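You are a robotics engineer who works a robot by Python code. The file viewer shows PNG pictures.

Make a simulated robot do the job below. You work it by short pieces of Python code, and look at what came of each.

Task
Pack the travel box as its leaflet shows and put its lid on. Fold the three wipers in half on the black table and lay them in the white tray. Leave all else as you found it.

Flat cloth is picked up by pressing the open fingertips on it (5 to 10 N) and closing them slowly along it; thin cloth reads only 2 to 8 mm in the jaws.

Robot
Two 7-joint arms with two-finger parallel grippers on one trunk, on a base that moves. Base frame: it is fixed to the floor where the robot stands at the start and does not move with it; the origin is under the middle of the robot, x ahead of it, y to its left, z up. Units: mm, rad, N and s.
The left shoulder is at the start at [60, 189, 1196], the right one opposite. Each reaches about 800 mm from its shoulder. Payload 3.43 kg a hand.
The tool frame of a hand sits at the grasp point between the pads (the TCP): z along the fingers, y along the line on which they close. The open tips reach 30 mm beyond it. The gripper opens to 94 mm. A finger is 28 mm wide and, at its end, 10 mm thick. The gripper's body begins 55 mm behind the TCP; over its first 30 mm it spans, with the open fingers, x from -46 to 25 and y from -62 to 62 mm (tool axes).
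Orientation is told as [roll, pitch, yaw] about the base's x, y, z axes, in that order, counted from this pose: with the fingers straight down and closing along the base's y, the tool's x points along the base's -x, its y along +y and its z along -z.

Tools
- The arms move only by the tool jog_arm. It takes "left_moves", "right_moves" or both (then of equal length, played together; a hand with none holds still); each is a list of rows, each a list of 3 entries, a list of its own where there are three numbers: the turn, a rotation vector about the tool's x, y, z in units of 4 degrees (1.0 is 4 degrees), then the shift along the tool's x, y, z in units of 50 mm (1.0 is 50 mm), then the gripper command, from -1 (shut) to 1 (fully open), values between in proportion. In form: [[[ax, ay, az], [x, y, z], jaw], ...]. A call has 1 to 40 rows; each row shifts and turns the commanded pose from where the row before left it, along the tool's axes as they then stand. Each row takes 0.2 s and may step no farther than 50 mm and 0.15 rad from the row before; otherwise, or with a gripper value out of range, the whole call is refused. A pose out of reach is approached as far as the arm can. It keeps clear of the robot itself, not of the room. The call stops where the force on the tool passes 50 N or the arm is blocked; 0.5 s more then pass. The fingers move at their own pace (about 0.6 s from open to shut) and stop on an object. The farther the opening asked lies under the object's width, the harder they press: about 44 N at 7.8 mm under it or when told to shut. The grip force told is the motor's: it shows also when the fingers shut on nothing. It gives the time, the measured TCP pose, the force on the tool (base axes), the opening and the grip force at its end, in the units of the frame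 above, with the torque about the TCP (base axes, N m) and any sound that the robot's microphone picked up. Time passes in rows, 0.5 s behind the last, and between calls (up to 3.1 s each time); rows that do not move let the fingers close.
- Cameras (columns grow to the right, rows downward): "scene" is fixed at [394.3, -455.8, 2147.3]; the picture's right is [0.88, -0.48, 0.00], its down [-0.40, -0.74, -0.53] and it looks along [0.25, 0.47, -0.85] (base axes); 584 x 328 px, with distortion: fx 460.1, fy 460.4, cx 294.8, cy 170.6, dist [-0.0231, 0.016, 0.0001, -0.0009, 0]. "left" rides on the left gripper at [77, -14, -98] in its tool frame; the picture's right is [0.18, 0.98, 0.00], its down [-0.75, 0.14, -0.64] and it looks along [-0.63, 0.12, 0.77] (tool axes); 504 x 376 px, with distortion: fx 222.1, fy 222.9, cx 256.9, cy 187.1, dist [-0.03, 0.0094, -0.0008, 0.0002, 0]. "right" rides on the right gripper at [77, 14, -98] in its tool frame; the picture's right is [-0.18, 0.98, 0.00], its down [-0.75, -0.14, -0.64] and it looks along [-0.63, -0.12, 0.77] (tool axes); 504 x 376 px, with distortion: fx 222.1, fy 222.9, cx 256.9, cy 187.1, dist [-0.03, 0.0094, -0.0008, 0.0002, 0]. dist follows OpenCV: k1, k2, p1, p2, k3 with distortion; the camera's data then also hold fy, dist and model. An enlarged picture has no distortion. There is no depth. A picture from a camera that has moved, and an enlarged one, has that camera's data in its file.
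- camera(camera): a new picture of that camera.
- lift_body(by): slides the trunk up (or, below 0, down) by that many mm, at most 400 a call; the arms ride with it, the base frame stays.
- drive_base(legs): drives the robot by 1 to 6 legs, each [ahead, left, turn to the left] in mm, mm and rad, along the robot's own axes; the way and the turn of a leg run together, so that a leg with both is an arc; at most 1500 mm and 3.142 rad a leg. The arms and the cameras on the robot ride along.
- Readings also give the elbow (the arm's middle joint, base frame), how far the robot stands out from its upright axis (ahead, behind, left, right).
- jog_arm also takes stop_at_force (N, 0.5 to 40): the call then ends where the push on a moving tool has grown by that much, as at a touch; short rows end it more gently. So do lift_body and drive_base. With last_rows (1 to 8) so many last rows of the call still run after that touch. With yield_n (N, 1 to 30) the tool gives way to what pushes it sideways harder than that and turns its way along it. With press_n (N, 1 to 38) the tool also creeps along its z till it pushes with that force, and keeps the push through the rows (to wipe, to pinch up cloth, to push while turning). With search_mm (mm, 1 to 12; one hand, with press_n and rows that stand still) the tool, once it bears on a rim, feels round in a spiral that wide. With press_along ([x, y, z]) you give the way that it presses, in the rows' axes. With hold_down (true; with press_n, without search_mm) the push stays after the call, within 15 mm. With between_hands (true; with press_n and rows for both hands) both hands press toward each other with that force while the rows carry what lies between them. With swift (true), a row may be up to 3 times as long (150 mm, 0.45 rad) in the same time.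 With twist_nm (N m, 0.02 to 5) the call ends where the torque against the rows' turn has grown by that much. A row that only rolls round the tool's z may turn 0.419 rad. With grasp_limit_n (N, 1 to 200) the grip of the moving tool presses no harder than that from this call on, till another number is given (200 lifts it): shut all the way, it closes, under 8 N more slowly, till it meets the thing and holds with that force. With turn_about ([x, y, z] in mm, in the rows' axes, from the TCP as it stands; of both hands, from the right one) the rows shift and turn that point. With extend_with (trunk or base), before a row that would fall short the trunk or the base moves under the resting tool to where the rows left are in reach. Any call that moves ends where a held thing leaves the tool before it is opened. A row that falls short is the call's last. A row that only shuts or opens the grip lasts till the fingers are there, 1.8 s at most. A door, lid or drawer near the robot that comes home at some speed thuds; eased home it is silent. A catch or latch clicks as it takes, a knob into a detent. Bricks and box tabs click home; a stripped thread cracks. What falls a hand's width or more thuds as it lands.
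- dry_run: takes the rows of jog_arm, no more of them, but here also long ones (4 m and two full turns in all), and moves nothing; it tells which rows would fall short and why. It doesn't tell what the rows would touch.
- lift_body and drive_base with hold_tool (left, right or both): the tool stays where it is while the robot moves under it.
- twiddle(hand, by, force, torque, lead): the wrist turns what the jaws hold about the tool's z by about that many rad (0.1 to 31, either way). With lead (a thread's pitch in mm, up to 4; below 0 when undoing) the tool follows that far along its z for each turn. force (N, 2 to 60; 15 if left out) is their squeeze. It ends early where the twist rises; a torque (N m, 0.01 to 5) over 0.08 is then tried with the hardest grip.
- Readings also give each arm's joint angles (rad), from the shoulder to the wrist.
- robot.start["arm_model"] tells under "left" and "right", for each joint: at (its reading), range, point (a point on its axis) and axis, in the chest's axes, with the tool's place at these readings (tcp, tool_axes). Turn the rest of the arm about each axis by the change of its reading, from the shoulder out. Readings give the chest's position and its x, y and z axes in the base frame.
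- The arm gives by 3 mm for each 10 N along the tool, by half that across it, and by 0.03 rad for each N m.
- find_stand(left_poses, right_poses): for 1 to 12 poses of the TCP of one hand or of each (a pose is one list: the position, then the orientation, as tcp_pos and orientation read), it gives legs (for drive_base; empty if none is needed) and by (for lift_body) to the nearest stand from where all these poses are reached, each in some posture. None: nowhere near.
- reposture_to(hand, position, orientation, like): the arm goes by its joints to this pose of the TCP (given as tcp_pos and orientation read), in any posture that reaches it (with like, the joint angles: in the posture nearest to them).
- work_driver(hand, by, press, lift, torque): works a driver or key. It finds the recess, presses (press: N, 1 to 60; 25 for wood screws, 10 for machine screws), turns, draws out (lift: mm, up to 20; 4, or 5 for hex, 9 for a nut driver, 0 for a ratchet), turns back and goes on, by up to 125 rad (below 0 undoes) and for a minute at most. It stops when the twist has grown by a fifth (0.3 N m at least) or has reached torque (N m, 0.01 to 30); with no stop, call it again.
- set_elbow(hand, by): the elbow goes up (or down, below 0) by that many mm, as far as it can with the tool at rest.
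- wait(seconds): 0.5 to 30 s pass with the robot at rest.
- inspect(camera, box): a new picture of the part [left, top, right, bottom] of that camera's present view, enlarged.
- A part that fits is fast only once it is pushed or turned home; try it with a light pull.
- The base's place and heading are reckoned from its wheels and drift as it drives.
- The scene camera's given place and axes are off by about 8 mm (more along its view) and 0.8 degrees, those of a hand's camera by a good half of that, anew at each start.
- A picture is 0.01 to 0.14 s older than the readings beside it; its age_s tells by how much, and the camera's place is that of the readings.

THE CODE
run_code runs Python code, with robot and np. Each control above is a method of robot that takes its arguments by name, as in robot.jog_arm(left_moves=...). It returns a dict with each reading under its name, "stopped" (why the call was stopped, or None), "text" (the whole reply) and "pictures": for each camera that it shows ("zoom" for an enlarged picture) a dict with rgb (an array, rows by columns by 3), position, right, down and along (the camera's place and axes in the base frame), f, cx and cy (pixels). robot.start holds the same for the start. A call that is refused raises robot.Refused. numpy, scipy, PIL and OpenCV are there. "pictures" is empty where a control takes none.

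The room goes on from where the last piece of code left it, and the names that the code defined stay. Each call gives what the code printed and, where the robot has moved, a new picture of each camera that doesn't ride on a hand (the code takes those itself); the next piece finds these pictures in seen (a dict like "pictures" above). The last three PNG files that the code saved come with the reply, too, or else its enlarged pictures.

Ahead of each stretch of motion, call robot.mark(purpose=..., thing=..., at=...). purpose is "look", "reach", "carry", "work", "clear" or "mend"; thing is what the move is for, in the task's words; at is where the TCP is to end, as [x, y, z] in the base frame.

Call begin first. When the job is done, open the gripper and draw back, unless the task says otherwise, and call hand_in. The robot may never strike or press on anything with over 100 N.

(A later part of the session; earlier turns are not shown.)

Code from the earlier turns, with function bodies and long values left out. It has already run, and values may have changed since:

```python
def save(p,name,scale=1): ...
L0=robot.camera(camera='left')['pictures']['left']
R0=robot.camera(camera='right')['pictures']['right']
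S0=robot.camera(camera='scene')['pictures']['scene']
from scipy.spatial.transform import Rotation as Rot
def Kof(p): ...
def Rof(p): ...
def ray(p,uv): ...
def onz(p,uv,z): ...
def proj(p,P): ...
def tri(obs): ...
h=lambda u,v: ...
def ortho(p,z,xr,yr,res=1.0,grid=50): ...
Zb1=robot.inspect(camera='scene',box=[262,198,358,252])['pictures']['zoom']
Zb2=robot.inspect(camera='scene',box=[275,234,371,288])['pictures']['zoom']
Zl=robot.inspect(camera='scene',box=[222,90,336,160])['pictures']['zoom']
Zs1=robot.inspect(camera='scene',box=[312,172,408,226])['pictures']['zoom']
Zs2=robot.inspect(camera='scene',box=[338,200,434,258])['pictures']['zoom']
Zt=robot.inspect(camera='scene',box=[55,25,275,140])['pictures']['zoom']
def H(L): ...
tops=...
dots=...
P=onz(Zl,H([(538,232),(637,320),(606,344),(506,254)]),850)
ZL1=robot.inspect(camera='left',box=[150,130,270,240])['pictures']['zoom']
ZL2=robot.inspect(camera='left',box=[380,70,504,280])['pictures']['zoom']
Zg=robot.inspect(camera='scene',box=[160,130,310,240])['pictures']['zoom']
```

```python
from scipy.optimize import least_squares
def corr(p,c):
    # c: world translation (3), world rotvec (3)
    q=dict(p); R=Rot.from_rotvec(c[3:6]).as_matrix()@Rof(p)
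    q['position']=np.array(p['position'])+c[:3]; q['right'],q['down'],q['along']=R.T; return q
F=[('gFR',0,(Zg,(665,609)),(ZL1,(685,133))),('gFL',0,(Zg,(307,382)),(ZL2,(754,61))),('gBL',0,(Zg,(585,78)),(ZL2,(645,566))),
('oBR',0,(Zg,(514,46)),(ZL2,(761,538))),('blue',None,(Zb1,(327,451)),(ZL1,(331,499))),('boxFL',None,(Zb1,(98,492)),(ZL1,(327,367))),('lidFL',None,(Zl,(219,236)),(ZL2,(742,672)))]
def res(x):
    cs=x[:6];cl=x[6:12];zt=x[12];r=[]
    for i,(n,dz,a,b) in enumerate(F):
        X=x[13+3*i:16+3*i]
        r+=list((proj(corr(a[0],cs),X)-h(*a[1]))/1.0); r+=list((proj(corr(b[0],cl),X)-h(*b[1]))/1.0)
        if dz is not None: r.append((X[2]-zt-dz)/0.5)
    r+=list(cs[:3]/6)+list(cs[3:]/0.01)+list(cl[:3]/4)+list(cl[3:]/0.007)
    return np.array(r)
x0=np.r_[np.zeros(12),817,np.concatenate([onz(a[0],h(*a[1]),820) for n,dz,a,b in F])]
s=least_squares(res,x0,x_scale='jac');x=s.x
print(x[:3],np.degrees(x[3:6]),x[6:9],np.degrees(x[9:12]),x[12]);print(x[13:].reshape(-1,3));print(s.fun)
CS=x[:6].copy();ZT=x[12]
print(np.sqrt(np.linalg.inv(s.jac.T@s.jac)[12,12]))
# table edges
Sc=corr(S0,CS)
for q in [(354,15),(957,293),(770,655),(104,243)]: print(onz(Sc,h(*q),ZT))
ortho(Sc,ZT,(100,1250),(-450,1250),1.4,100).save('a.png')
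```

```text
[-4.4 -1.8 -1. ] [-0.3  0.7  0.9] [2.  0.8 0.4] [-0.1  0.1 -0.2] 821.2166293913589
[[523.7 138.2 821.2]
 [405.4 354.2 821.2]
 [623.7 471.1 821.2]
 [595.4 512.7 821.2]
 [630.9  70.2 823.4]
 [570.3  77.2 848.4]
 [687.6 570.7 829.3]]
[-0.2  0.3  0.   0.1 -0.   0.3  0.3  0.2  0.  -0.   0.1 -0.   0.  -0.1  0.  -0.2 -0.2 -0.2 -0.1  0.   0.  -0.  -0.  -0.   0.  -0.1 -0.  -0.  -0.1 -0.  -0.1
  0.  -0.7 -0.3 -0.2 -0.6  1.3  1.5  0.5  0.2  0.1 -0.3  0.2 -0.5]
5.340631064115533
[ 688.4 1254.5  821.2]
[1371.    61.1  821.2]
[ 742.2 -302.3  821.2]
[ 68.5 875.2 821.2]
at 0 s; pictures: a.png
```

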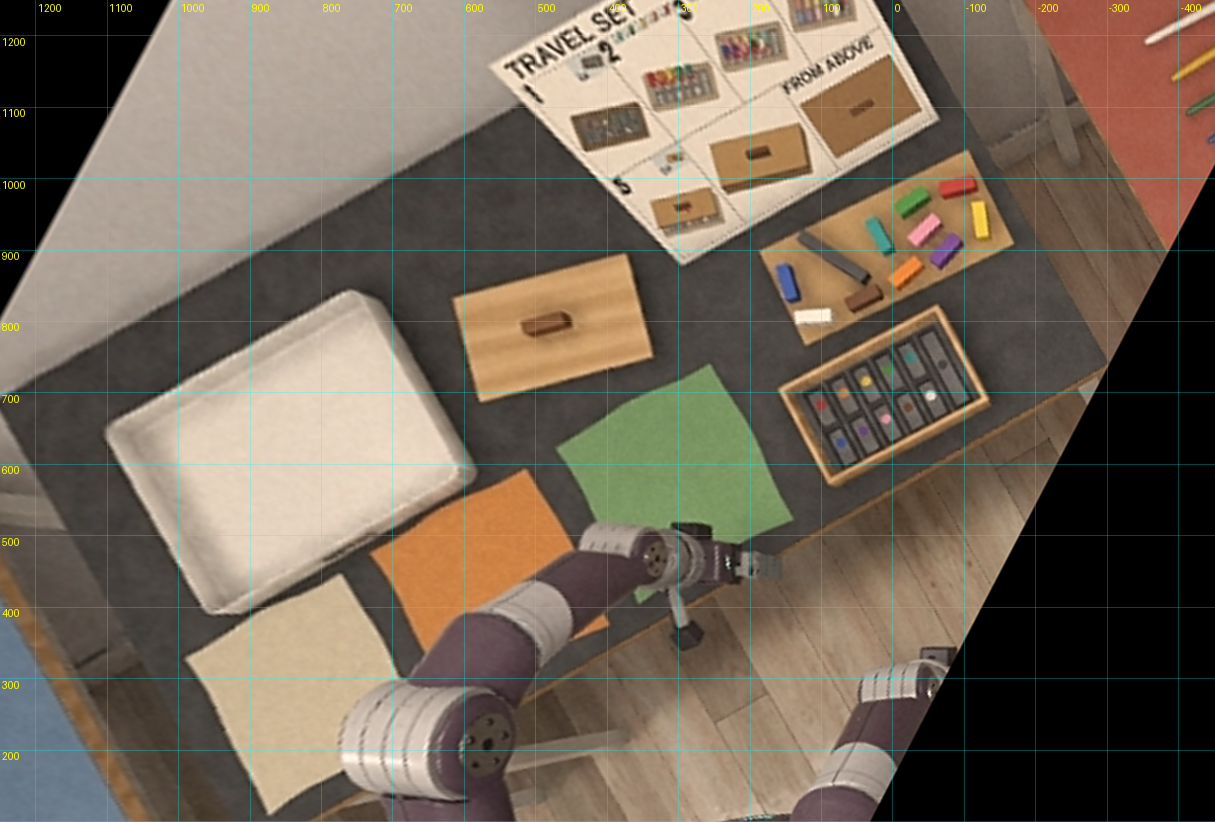

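```python
Zr=robot.inspect(camera='scene',box=[0,150,260,328])['pictures']['zoom'];save(Zr,'a.png',2)
Zr2=robot.inspect(camera='scene',box=[300,200,584,328])['pictures']['zoom'];save(Zr2,'b.png',2)
TH=np.radians(29.8); U=np.array([np.cos(TH),np.sin(TH),0]); V=np.array([-np.sin(TH),np.cos(TH),0]); Zv=np.array([0,0,1.])
def uv(P): P=np.array(P); return np.stack([P@U,P@V,P[...,2]],-1)
def W(u,v,z): return u*U+v*V+z*Zv
stick={}
for k,(p,c) in tops.items():
    P=onz(corr(p,CS),H(c),ZT+20); e=np.linalg.norm(P-np.roll(P,-1,0),axis=1)
    d=(P[1]-P[0]+P[2]-P[3]) if e[0]>e[1] else (P[1]-P[2]+P[0]-P[3])
    a=(np.degrees(np.arctan2(d[1],d[0])-TH)+90)%180-90
    stick[k]=(P.mean(0),a); print(k,P.mean(0),uv(P.mean(0)),round(a,1),e)
for k,(p,c) in dots.items(): print(k,uv(onz(corr(p,CS),h(*c),ZT+4)))
print('lid',uv(onz(corr(Zl,CS),H([(507,40),(935,410),(642,631),(219,236)]),ZT+9)))
print('leaflet',uv(onz(Sc,H([(648,303),(868,418)]),ZT)))
print('green',uv(onz(corr(Zg,CS),H([(665,609),(930,274),(585,78),(307,382)]),ZT)))
print('orange',uv(onz(corr(Zg,CS),H([(234,346),(514,46)]),ZT)),uv(onz(corr(Zt,CS),h(617,461),ZT)))
print('beige',uv(onz(corr(Zt,CS),H([(559,436),(310,293),(46,515)]),ZT)))
print('tray',uv(onz(corr(Zt,CS),H([(835,530),(1085,255),(668,55),(402,292)]),ZT+40)))
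def ori(yaw): return [0,0,float(yaw)]
print(robot.find_stand(right_poses=[list(stick['red'][0]+[0,0,15])+ori(TH+1.2),list(stick['yellow'][0]+[0,0,15])+ori(TH-0.4),list(stick['blue'][0]+[0,0,15])+ori(TH-0.2),list(W(570,-260,860))+ori(TH)])['text'])
```

```text
blue [849.7 138.9 841.2] [ 806.4 -301.8  841.2] -13.7 [17.  48.  17.  48.4]
white [802.4 102.4 841.2] [ 747.2 -309.9  841.2] 64.4 [47.7 17.7 48.  17. ]
brown [829.   34.5 841.2] [ 736.5 -382.1  841.2] 86.4 [48.  16.6 48.2 16.7]
black [885.2  76.3 841.2] [ 806.1 -373.7  841.2] 26.3 [ 17.2 107.6  17.6 107.4]
teal [914.9  12.4 841.2] [ 800.1 -443.9  841.2] -2.0 [16.3 47.8 16.5 48.3]
green [961.9 -32.8 841.2] [ 818.4 -506.5  841.2] -84.6 [48.3 17.  48.5 16.7]
pink [921.7 -50.3 841.2] [ 774.8 -501.7  841.2] -74.9 [48.2 16.1 48.  15.9]
orange [863.8 -24.2 841.2] [ 737.5 -450.2  841.2] -78.2 [47.9 16.4 47.9 16.6]
purple [894.3 -79.1 841.2] [ 736.8 -513.1  841.2] -72.4 [48.9 16.4 48.6 16.2]
red [983.1 -95.9 841.2] [ 805.5 -571.8  841.2] 74.5 [48.  16.7 48.  17.2]
yellow [ 935.5 -128.5  841.2] [ 748.  -576.4  841.2] -21.8 [16.3 49.2 16.4 49.2]
red [ 641.8 -254.8  825.2]
orange [ 640.7 -289.9  825.2]
yellow [ 639.6 -325.4  825.2]
green [ 638.5 -360.4  825.2]
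teal [ 637.3 -395.5  825.2]
blue [ 581.7 -253.1  825.2]
purple [ 580.6 -288.2  825.2]
pink [ 579.5 -323.3  825.2]
brown [ 578.2 -358.4  825.2]
white [ 577.  -393.8  825.2]
black [ 605.9 -430.   825.2]
lid [[1022.2  114.3  830.2]
 [ 957.2 -125.8  830.2]
 [ 814.3  -87.1  830.2]
 [ 879.8  152.9  830.2]]
leaflet [[ 912.4 -182.5  821.2]
 [ 910.4 -595.7  821.2]]
green [[ 523.5 -140.4  821.2]
 [ 771.  -146.8  821.2]
 [ 775.3   98.9  821.2]
 [ 527.9  106.4  821.2]]
orange [[523.8 155.5 821.2]
 [771.3 148.6 821.2]] [777.3 397.2 821.2]
beige [[772.7 446.9 821.2]
 [777.8 694.2 821.2]
 [528.4 701.3 821.2]]
tray [[ 789.9  204.9  861.2]
 [1083.8  207.1  861.2]
 [1084.4  598.1  861.2]
 [ 793.6  600.2  861.2]]
legs: [[375.0, 0.0, 0.0], [0.0, 0.0, 0.524]]
by: 0.0
at 0 s; pictures: scene, a.png, b.png
```

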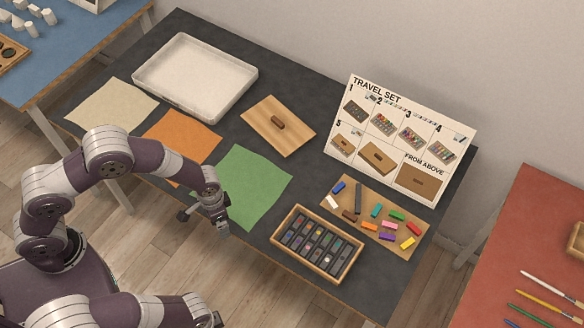

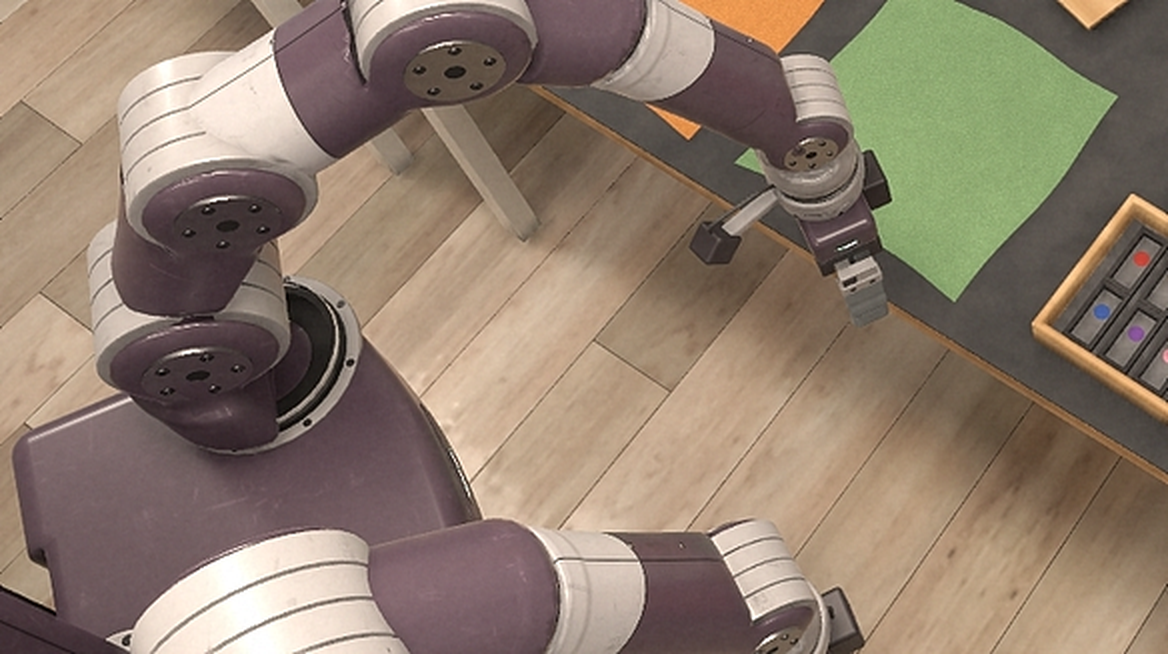

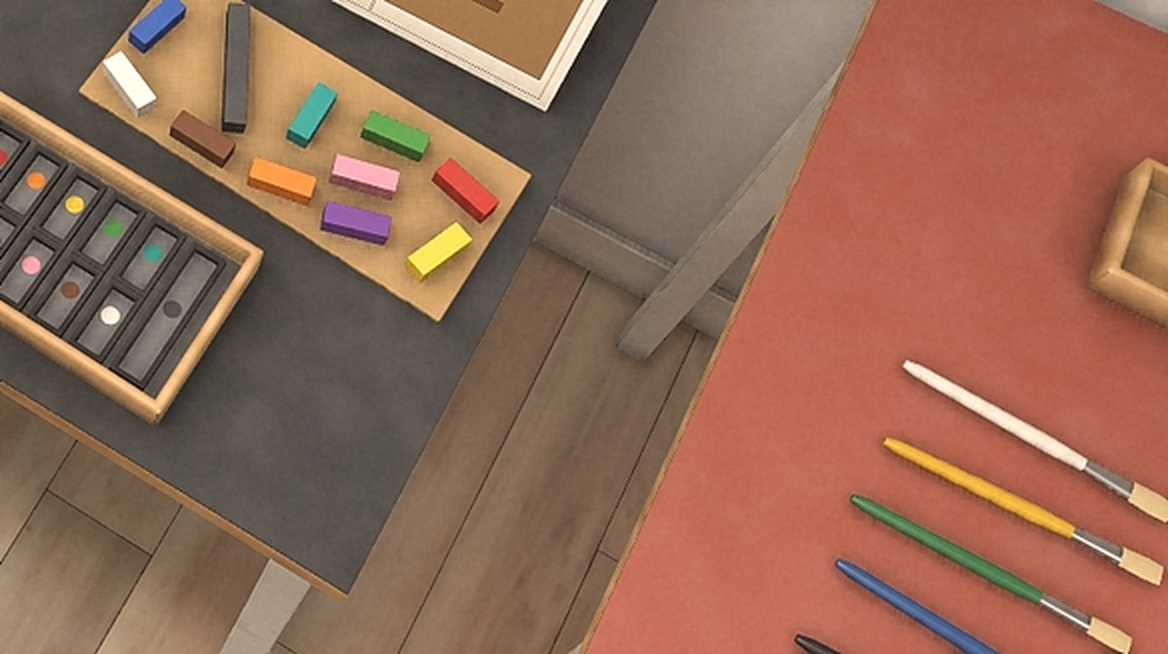

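```python
R00=np.diag([-1.,1,-1])
def Rori(o): return Rot.from_euler('xyz',o).as_matrix()@R00
def oriR(R): return Rot.from_matrix(R@R00).as_euler('xyz')
def Ryaw(a): return Rori([0,0,a])
last=robot.start
def pose(hand,r=None):
    r=r or last
    return np.array(r[hand+'_tcp_pos'],float),Rori(r[hand+'_orientation'])
def jaw(mm): return float(np.clip(mm/47.-1,-1,1))
def torows(p0,R0,seq):
    rows=[];p=p0;R=R0
    for (q,Q,j) in seq:
        rv=Rot.from_matrix(R.T@Q).as_rotvec(); d=R.T@(q-p)
        rows.append([[float(a) for a in rv/np.radians(4)],[float(a) for a in d/50],float(j)]);p=q;R=Q
    return rows
p,R=pose('right')
for x in (300,280,260,240):
  for y in (-199,-60):
    print(x,y,robot.dry_run(right_moves=torows(p,R,[(np.array([x,y,950.]),Ryaw(0),0),(np.array([x,y,862.]),Ryaw(0),0)]))['text'])
p,R=pose('left')
for x in (580,600,620,640):
    print(x,robot.dry_run(left_moves=torows(p,R,[(np.array([x,209,950.]),Ryaw(1.3),0),(np.array([x,209,862.]),Ryaw(1.3),0)]))['text'])
ZR1=robot.inspect(camera='right',box=[130,125,230,245])['pictures']['zoom'];save(ZR1,'a.png',2)
ZR2=robot.inspect(camera='right',box=[325,95,425,215])['pictures']['zoom'];save(ZR2,'b.png',2)
Zf=robot.inspect(camera='scene',box=[185,190,250,242])['pictures']['zoom'];save(Zf,'c.png',2)
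```

```text
300 -199 every row is in reach
300 -60 every row is in reach
280 -199 every row is in reach
280 -60 every row is in reach
260 -199 right hand would fall short: row 1, 2 (row 1: the arm would meet the robot's body; short by 11.0 mm and 0.0 rad; another posture of the arm reaches the last pose; with extend_with the robot looks for a place from which the rows are in reach)
260 -60 right hand would fall short: row 1, 2 (row 1: the arm would meet the robot's body; short by 14.0 mm and 0.0 rad; another posture of the arm reaches the last pose; with extend_with the robot looks for a place from which the rows are in reach)
240 -199 right hand would fall short: row 1, 2 (row 1: the arm would meet the robot's body; short by 41.0 mm and 0.0 rad; another posture of the arm reaches the last pose; with extend_with the robot looks for a place from which the rows are in reach)
240 -60 right hand would fall short: row 1, 2 (row 1: the arm would meet the robot's body; short by 52.0 mm and 0.0 rad; another posture of the arm reaches the last pose; with extend_with the robot looks for a place from which the rows are in reach)
580 every row is in reach
600 every row is in reach
620 left hand would fall short: row 1 (row 1: joint 6 at its end (1 is at the shoulder); short by 9.0 mm and 0.052 rad; another posture of the arm reaches the last pose; with extend_with the robot looks for a place from which the rows are in reach)
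640 left hand would fall short: row 1, 2 (row 1: joint 6 at its end (1 is at the shoulder); short by 31.0 mm and 0.192 rad; no clear posture reaches the last pose from here; it does with the base 100.0 mm ahead and 0.0 to the left; it does with the tool turned by [-0.07, -0.244, 0.0] rad about the base axes; with extend_with the robot looks for a place from which the rows are in reach)
at 0 s; pictures: scene, a.png, b.png, c.png
```

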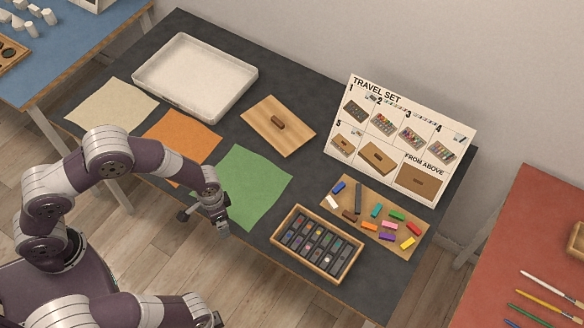

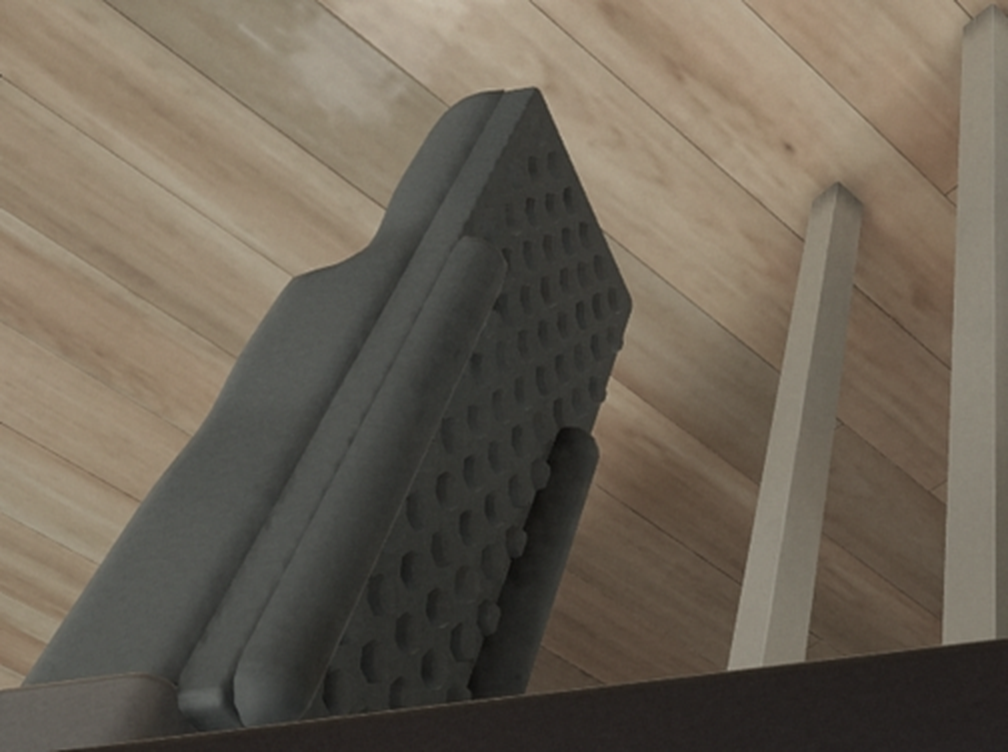

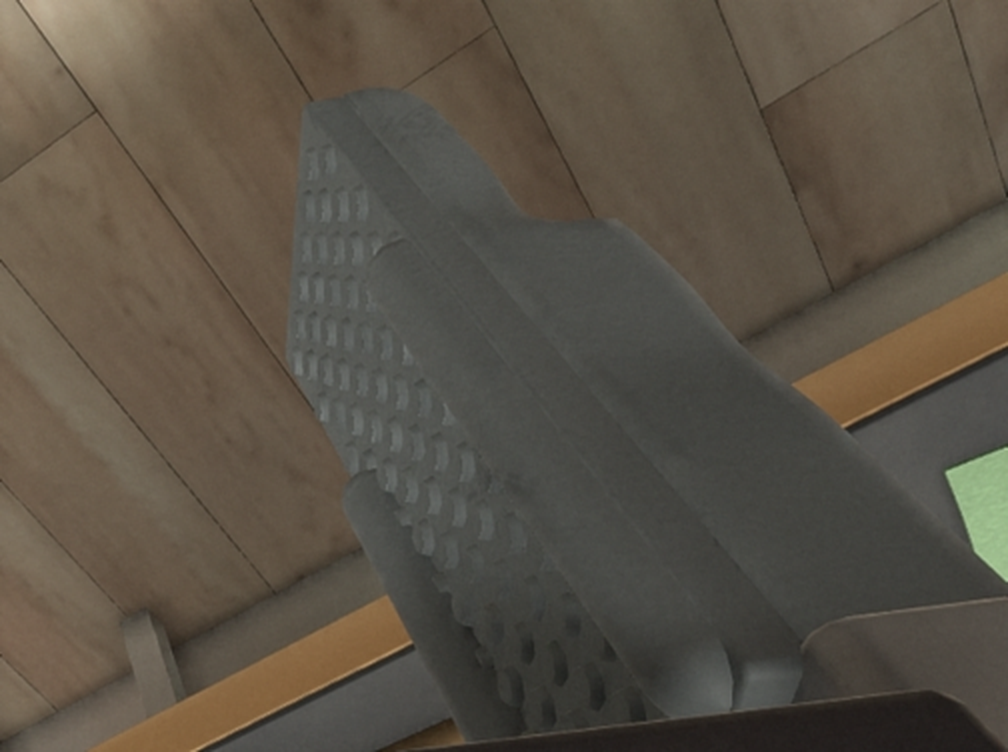

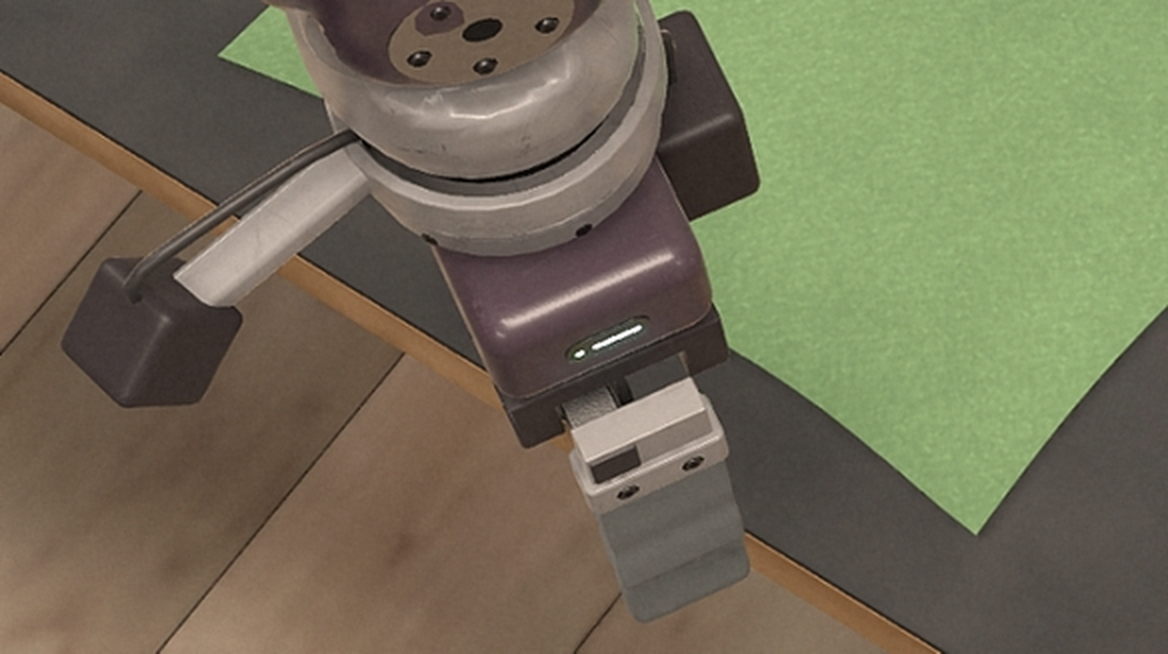

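```python
def intool(pic,p,R):
    q=dict(pic); q['position']=R.T@(np.array(pic['position'])-p); q['right'],q['down'],q['along']=(R.T@Rof(pic)).T; return q
p,R=pose('right')
a=intool(ZR1,p,R);b=intool(ZR2,p,R);print(a['position'])
def ony(p,uv,y):
    v=ray(p,uv); o=np.array(p['position'],float); return o+v*((y-o[1])/v[:,1])[:,None]
def onx(p,uv,x):
    v=ray(p,uv); o=np.array(p['position'],float); return o+v*((x-o[0])/v[:,0])[:,None]
print(ony(a,H([(539,87),(633,303)]),-47),ony(b,H([(305,103),(287,360)]),47))
print(onz(a,H([(539,87),(633,303)]),30),onz(b,H([(305,103),(287,360)]),30))
print(onx(a,H([(539,87),(503,91),(450,108),(368,245),(293,278),(200,430)]),14))
print(onx(b,H([(305,103),(350,94),(430,105),(520,216),(618,222),(745,348)]),14))
# candidate stand
HD=TH-np.radians(8); B=W(295,-200,0)
Rb=Rot.from_euler('z',HD).as_matrix()
def rel(P): return Rb.T@(np.array(P)-B)
print(B,HD)
p,R=pose('right')
for k in ['red','green','yellow','blue','brown','white']:
    q=rel(stick[k][0]); a=np.radians(stick[k][1])+TH-HD
    print(k,q,robot.dry_run(right_moves=torows(p,R,[(q+[0,0,90],Ryaw(a),0),(q+[0,0,22],Ryaw(a),0)]))['text'])
for uvz in [(582,-253),(577,-394)]:
    q=rel(W(*uvz,841)); a=TH-HD-0.03
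    print(q,robot.dry_run(right_moves=torows(p,R,[(q+[0,0,90],Ryaw(a),0),(q+[0,0,22],Ryaw(a),0)]))['text'])
p,R=pose('left')
q=rel(W(918,14,830)); q2=rel(W(608,-340,850))
for a in (75,-105):
    a=np.radians(a)+TH-HD
    print(q,q2,robot.dry_run(left_moves=torows(p,R,[(q+[0,0,90],Ryaw(a),0),(q+[0,0,35],Ryaw(a),0),(q+[0,0,100],Ryaw(a),0),(q2+[0,0,80],Ryaw(a+0.23),0),(q2+[0,0,35],Ryaw(a+0.23),0)]))['text'])
```

```text
[ 76.8  15.  -98.2]
[[ 14.7 -47.   40.1]
 [-15.4 -47.   40.2]] [[32.2 47.   1.3]
 [10.1 47.   1.5]]
[[ 19.2 -42.5  30. ]
 [ -8.6 -42.4  30. ]] [[19.4 56.2 30. ]
 [-9.  56.2 30. ]]
[[ 14.  -47.7  41.7]
 [ 14.  -52.1  42.3]
 [ 14.  -57.8  40.3]
 [ 14.  -57.6  13. ]
 [ 14.  -63.8   9.1]
 [ 14.  -63.  -12.8]]
[[ 14.   60.1  42. ]
 [ 14.   64.6  42.3]
 [ 14.   70.5  36.5]
 [ 14.   69.2  12. ]
 [ 14.   75.5   8.4]
 [ 14.   75.  -11.8]]
[355.4 -26.9   0. ] 0.3804817769347639
red [ 557.2 -297.1  841.2] every row is in reach
green [ 561.  -230.6  841.2] every row is in reach
yellow [ 500.9 -309.7  841.2] every row is in reach
blue [520.6 -29.6 841.2] every row is in reach
brown [ 462.5 -118.8  841.2] every row is in reach
white [463.1 -45.9 841.2] every row is in reach
[291.6 -12.5 841. ] every row is in reach
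[ 306.3 -152.9  841. ] every row is in reach
[587.2 298.6 830. ] [329.4 -95.1 850. ] left hand would fall short: row 4, 5 (row 4: the arm would meet the other arm; short by 37.0 mm and 0.017 rad; the last pose is in reach with the trunk moved by 150.0 mm; with extend_with the robot looks for a place from which the rows are in reach)
[587.2 298.6 830. ] [329.4 -95.1 850. ] left hand would fall short: row 4, 5 (row 4: the arm would meet the other arm; short by 37.0 mm and 0.017 rad; no clear posture reaches the last pose from here; it does with the base 100.0 mm ahead and 0.0 to the left; it does with the tool turned by [-0.035, 0.262, 0.0] rad about the base axes; with extend_with the robot looks for a place from which the rows are in reach)
at 0 s; pictures: scene
```

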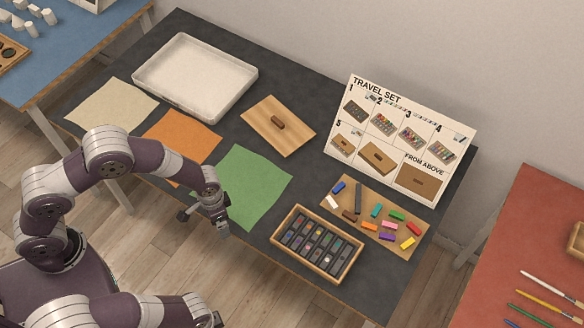

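```python
def leg_to(cur,tgt):
    th=tgt[2]-cur[2]; c,s=np.cos(cur[2]),np.sin(cur[2])
    d=np.array([[c,s],[-s,c]])@(np.array(tgt[:2])-np.array(cur[:2]))
    if abs(th)<1e-4: return [float(d[0]),float(d[1]),0.]
    Vm=np.array([[np.sin(th),-(1-np.cos(th))],[1-np.cos(th),np.sin(th)]])/th
    t=np.linalg.solve(Vm,d); return [float(t[0]),float(t[1]),float(th)]
leg=leg_to(last['robot x, y, heading'],[B[0],B[1],HD]);print(leg)
robot.mark(purpose='reach',thing='travel box',at=[float(a) for a in B+Rb@np.array([310,-162,1046])])
last=robot.drive_base(legs=[leg]);print(last['text'])
R1=robot.camera(camera='right')['pictures']['right'];L1=robot.camera(camera='left')['pictures']['left']
save(R1,'a.png',2);save(L1,'b.png',2)
```

```text
[347.82700168464817, -95.97703624730141, 0.3784817769347639]
time_s: 2.9
left_tcp_pos: [715.2, 275.9, 975.7]
left_orientation: [0.004, 0.009, 0.377]
left_contact_force: [-0.2, 0.2, -0.1]
left_moment: [-0.03, -0.03, 0.0]
left_finger_gap: 94.1
left_gripper_force: 0.0
left_joint angles: [-0.098, 0.525, 0.41, 1.688, -0.005, 0.525, 0.099]
left_elbow: [557.9, 230.0, 1399.3]
right_tcp_pos: [698.6, -66.7, 1045.8]
right_orientation: [0.0, 0.002, 0.372]
right_contact_force: [0.1, -0.1, 0.3]
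right_moment: [0.02, 0.01, 0.0]
right_finger_gap: 94.1
right_gripper_force: 0.0
right_joint angles: [-0.113, -0.103, 0.616, 2.145, 0.0, 0.483, 0.12]
right_elbow: [560.0, -141.0, 1475.1]
trunk travel left (down, up): [-768.0, 222.0]
robot x, y, heading: [350.9, -28.9, 0.376]
stands out: [500.0, 250.0, 260.0, 260.0]
chest position: [354.7, -30.9, 1195.4]
chest axes: [[0.9287, 0.3707, -0.0013], [-0.3707, 0.9287, 0.0001], [0.0012, 0.0004, 1.0]]
at 3 s; pictures: scene, a.png, b.png
```

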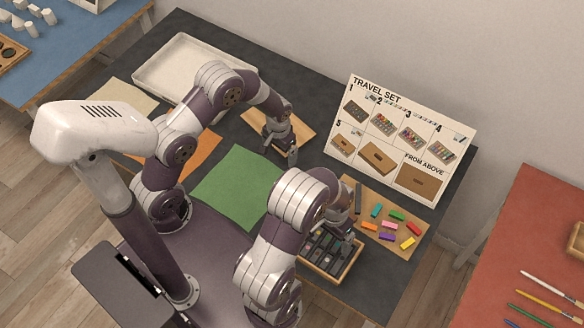

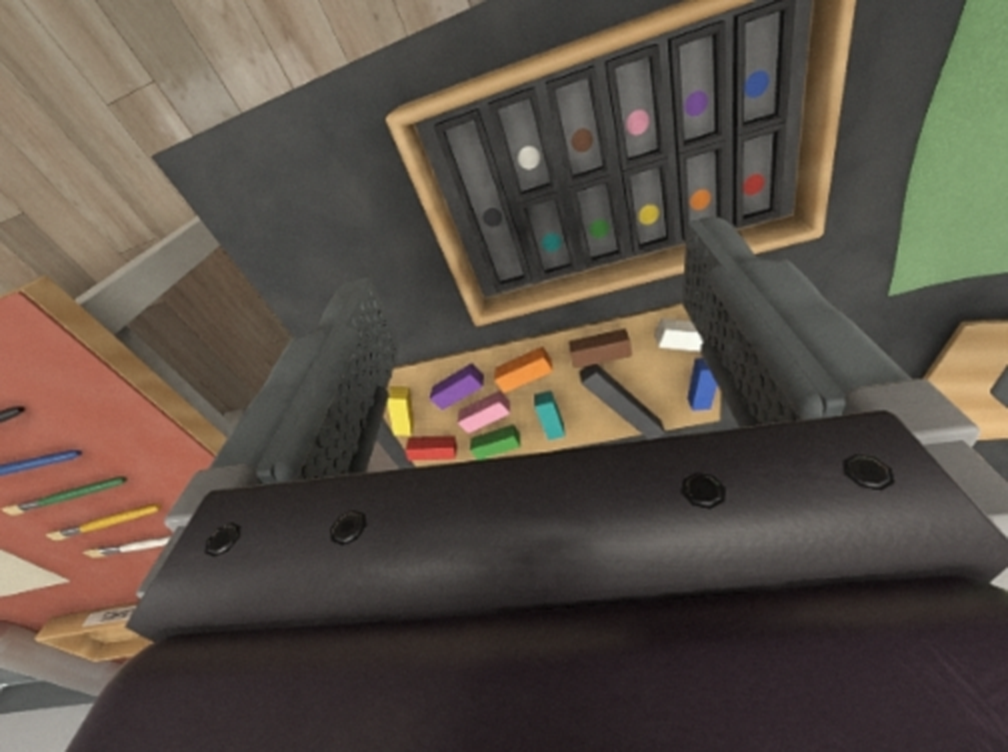

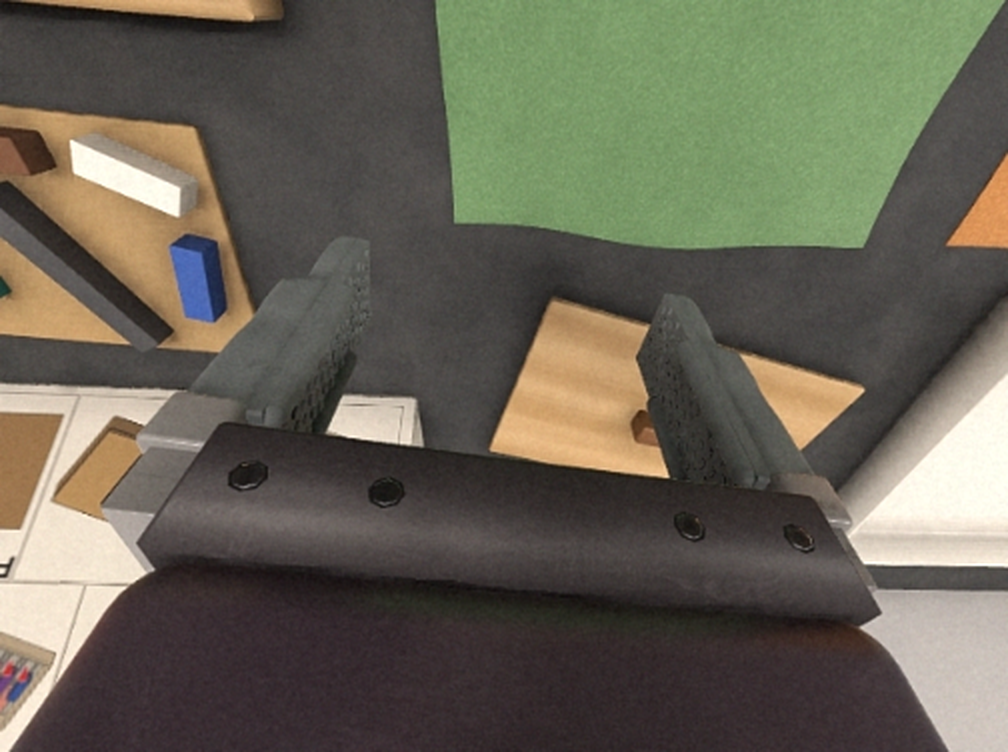

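```python
views=[]
def snap(hand,boxes=(),tag=''):
    r=robot.camera(camera=hand); pics=[r['pictures'][hand]]
    for b in boxes:
        b=[int(round(a)) for a in b]
        b=[max(0,b[0]),max(0,b[1]),min(504,b[2]),min(376,b[3])]
        pics.append(robot.inspect(camera=hand,box=b)['pictures']['zoom'])
    p,R=pose(hand); v=dict(hand=hand,p=p,R=R,pics=pics,tag=tag,gap=last[hand+'_finger_gap']); views.append(v); return v
v0=snap('right',[(190,0,440,170),(185,145,290,240),(275,145,380,230)])
v1=snap('left',[(0,40,140,190),(210,100,440,250)])
for pic,r,hd in [(R0,robot.start,'right'),(R1,last,'right'),(L0,robot.start,'left'),(L1,last,'left')]:
    q=intool(pic,*pose(hd,r)); print(np.round(q['position'],2).tolist(),np.round(q['right'],4).tolist(),np.round(q['along'],4).tolist())
print(robot.camera(camera='right').keys())
save(v0['pics'][1],'a.png',2);save(v0['pics'][2],'b.png',2);save(v1['pics'][1],'c.png',2)
```

```text
[76.83, 15.01, -98.25] [-0.1825, 0.9832, 0.0008] [-0.6311, -0.1177, 0.7667]
[76.59, 14.67, -98.35] [-0.1838, 0.983, 0.0005] [-0.6302, -0.1182, 0.7674]
[76.36, -13.56, -97.61] [0.185, 0.9827, 0.0006] [-0.63, 0.1182, 0.7675]
[76.19, -13.78, -97.47] [0.1858, 0.9826, 0.0015] [-0.6305, 0.1181, 0.7672]
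dict_keys(['stopped', 'text', 'taken', 'pictures'])
at 3 s; pictures: a.png, b.png, c.png
```

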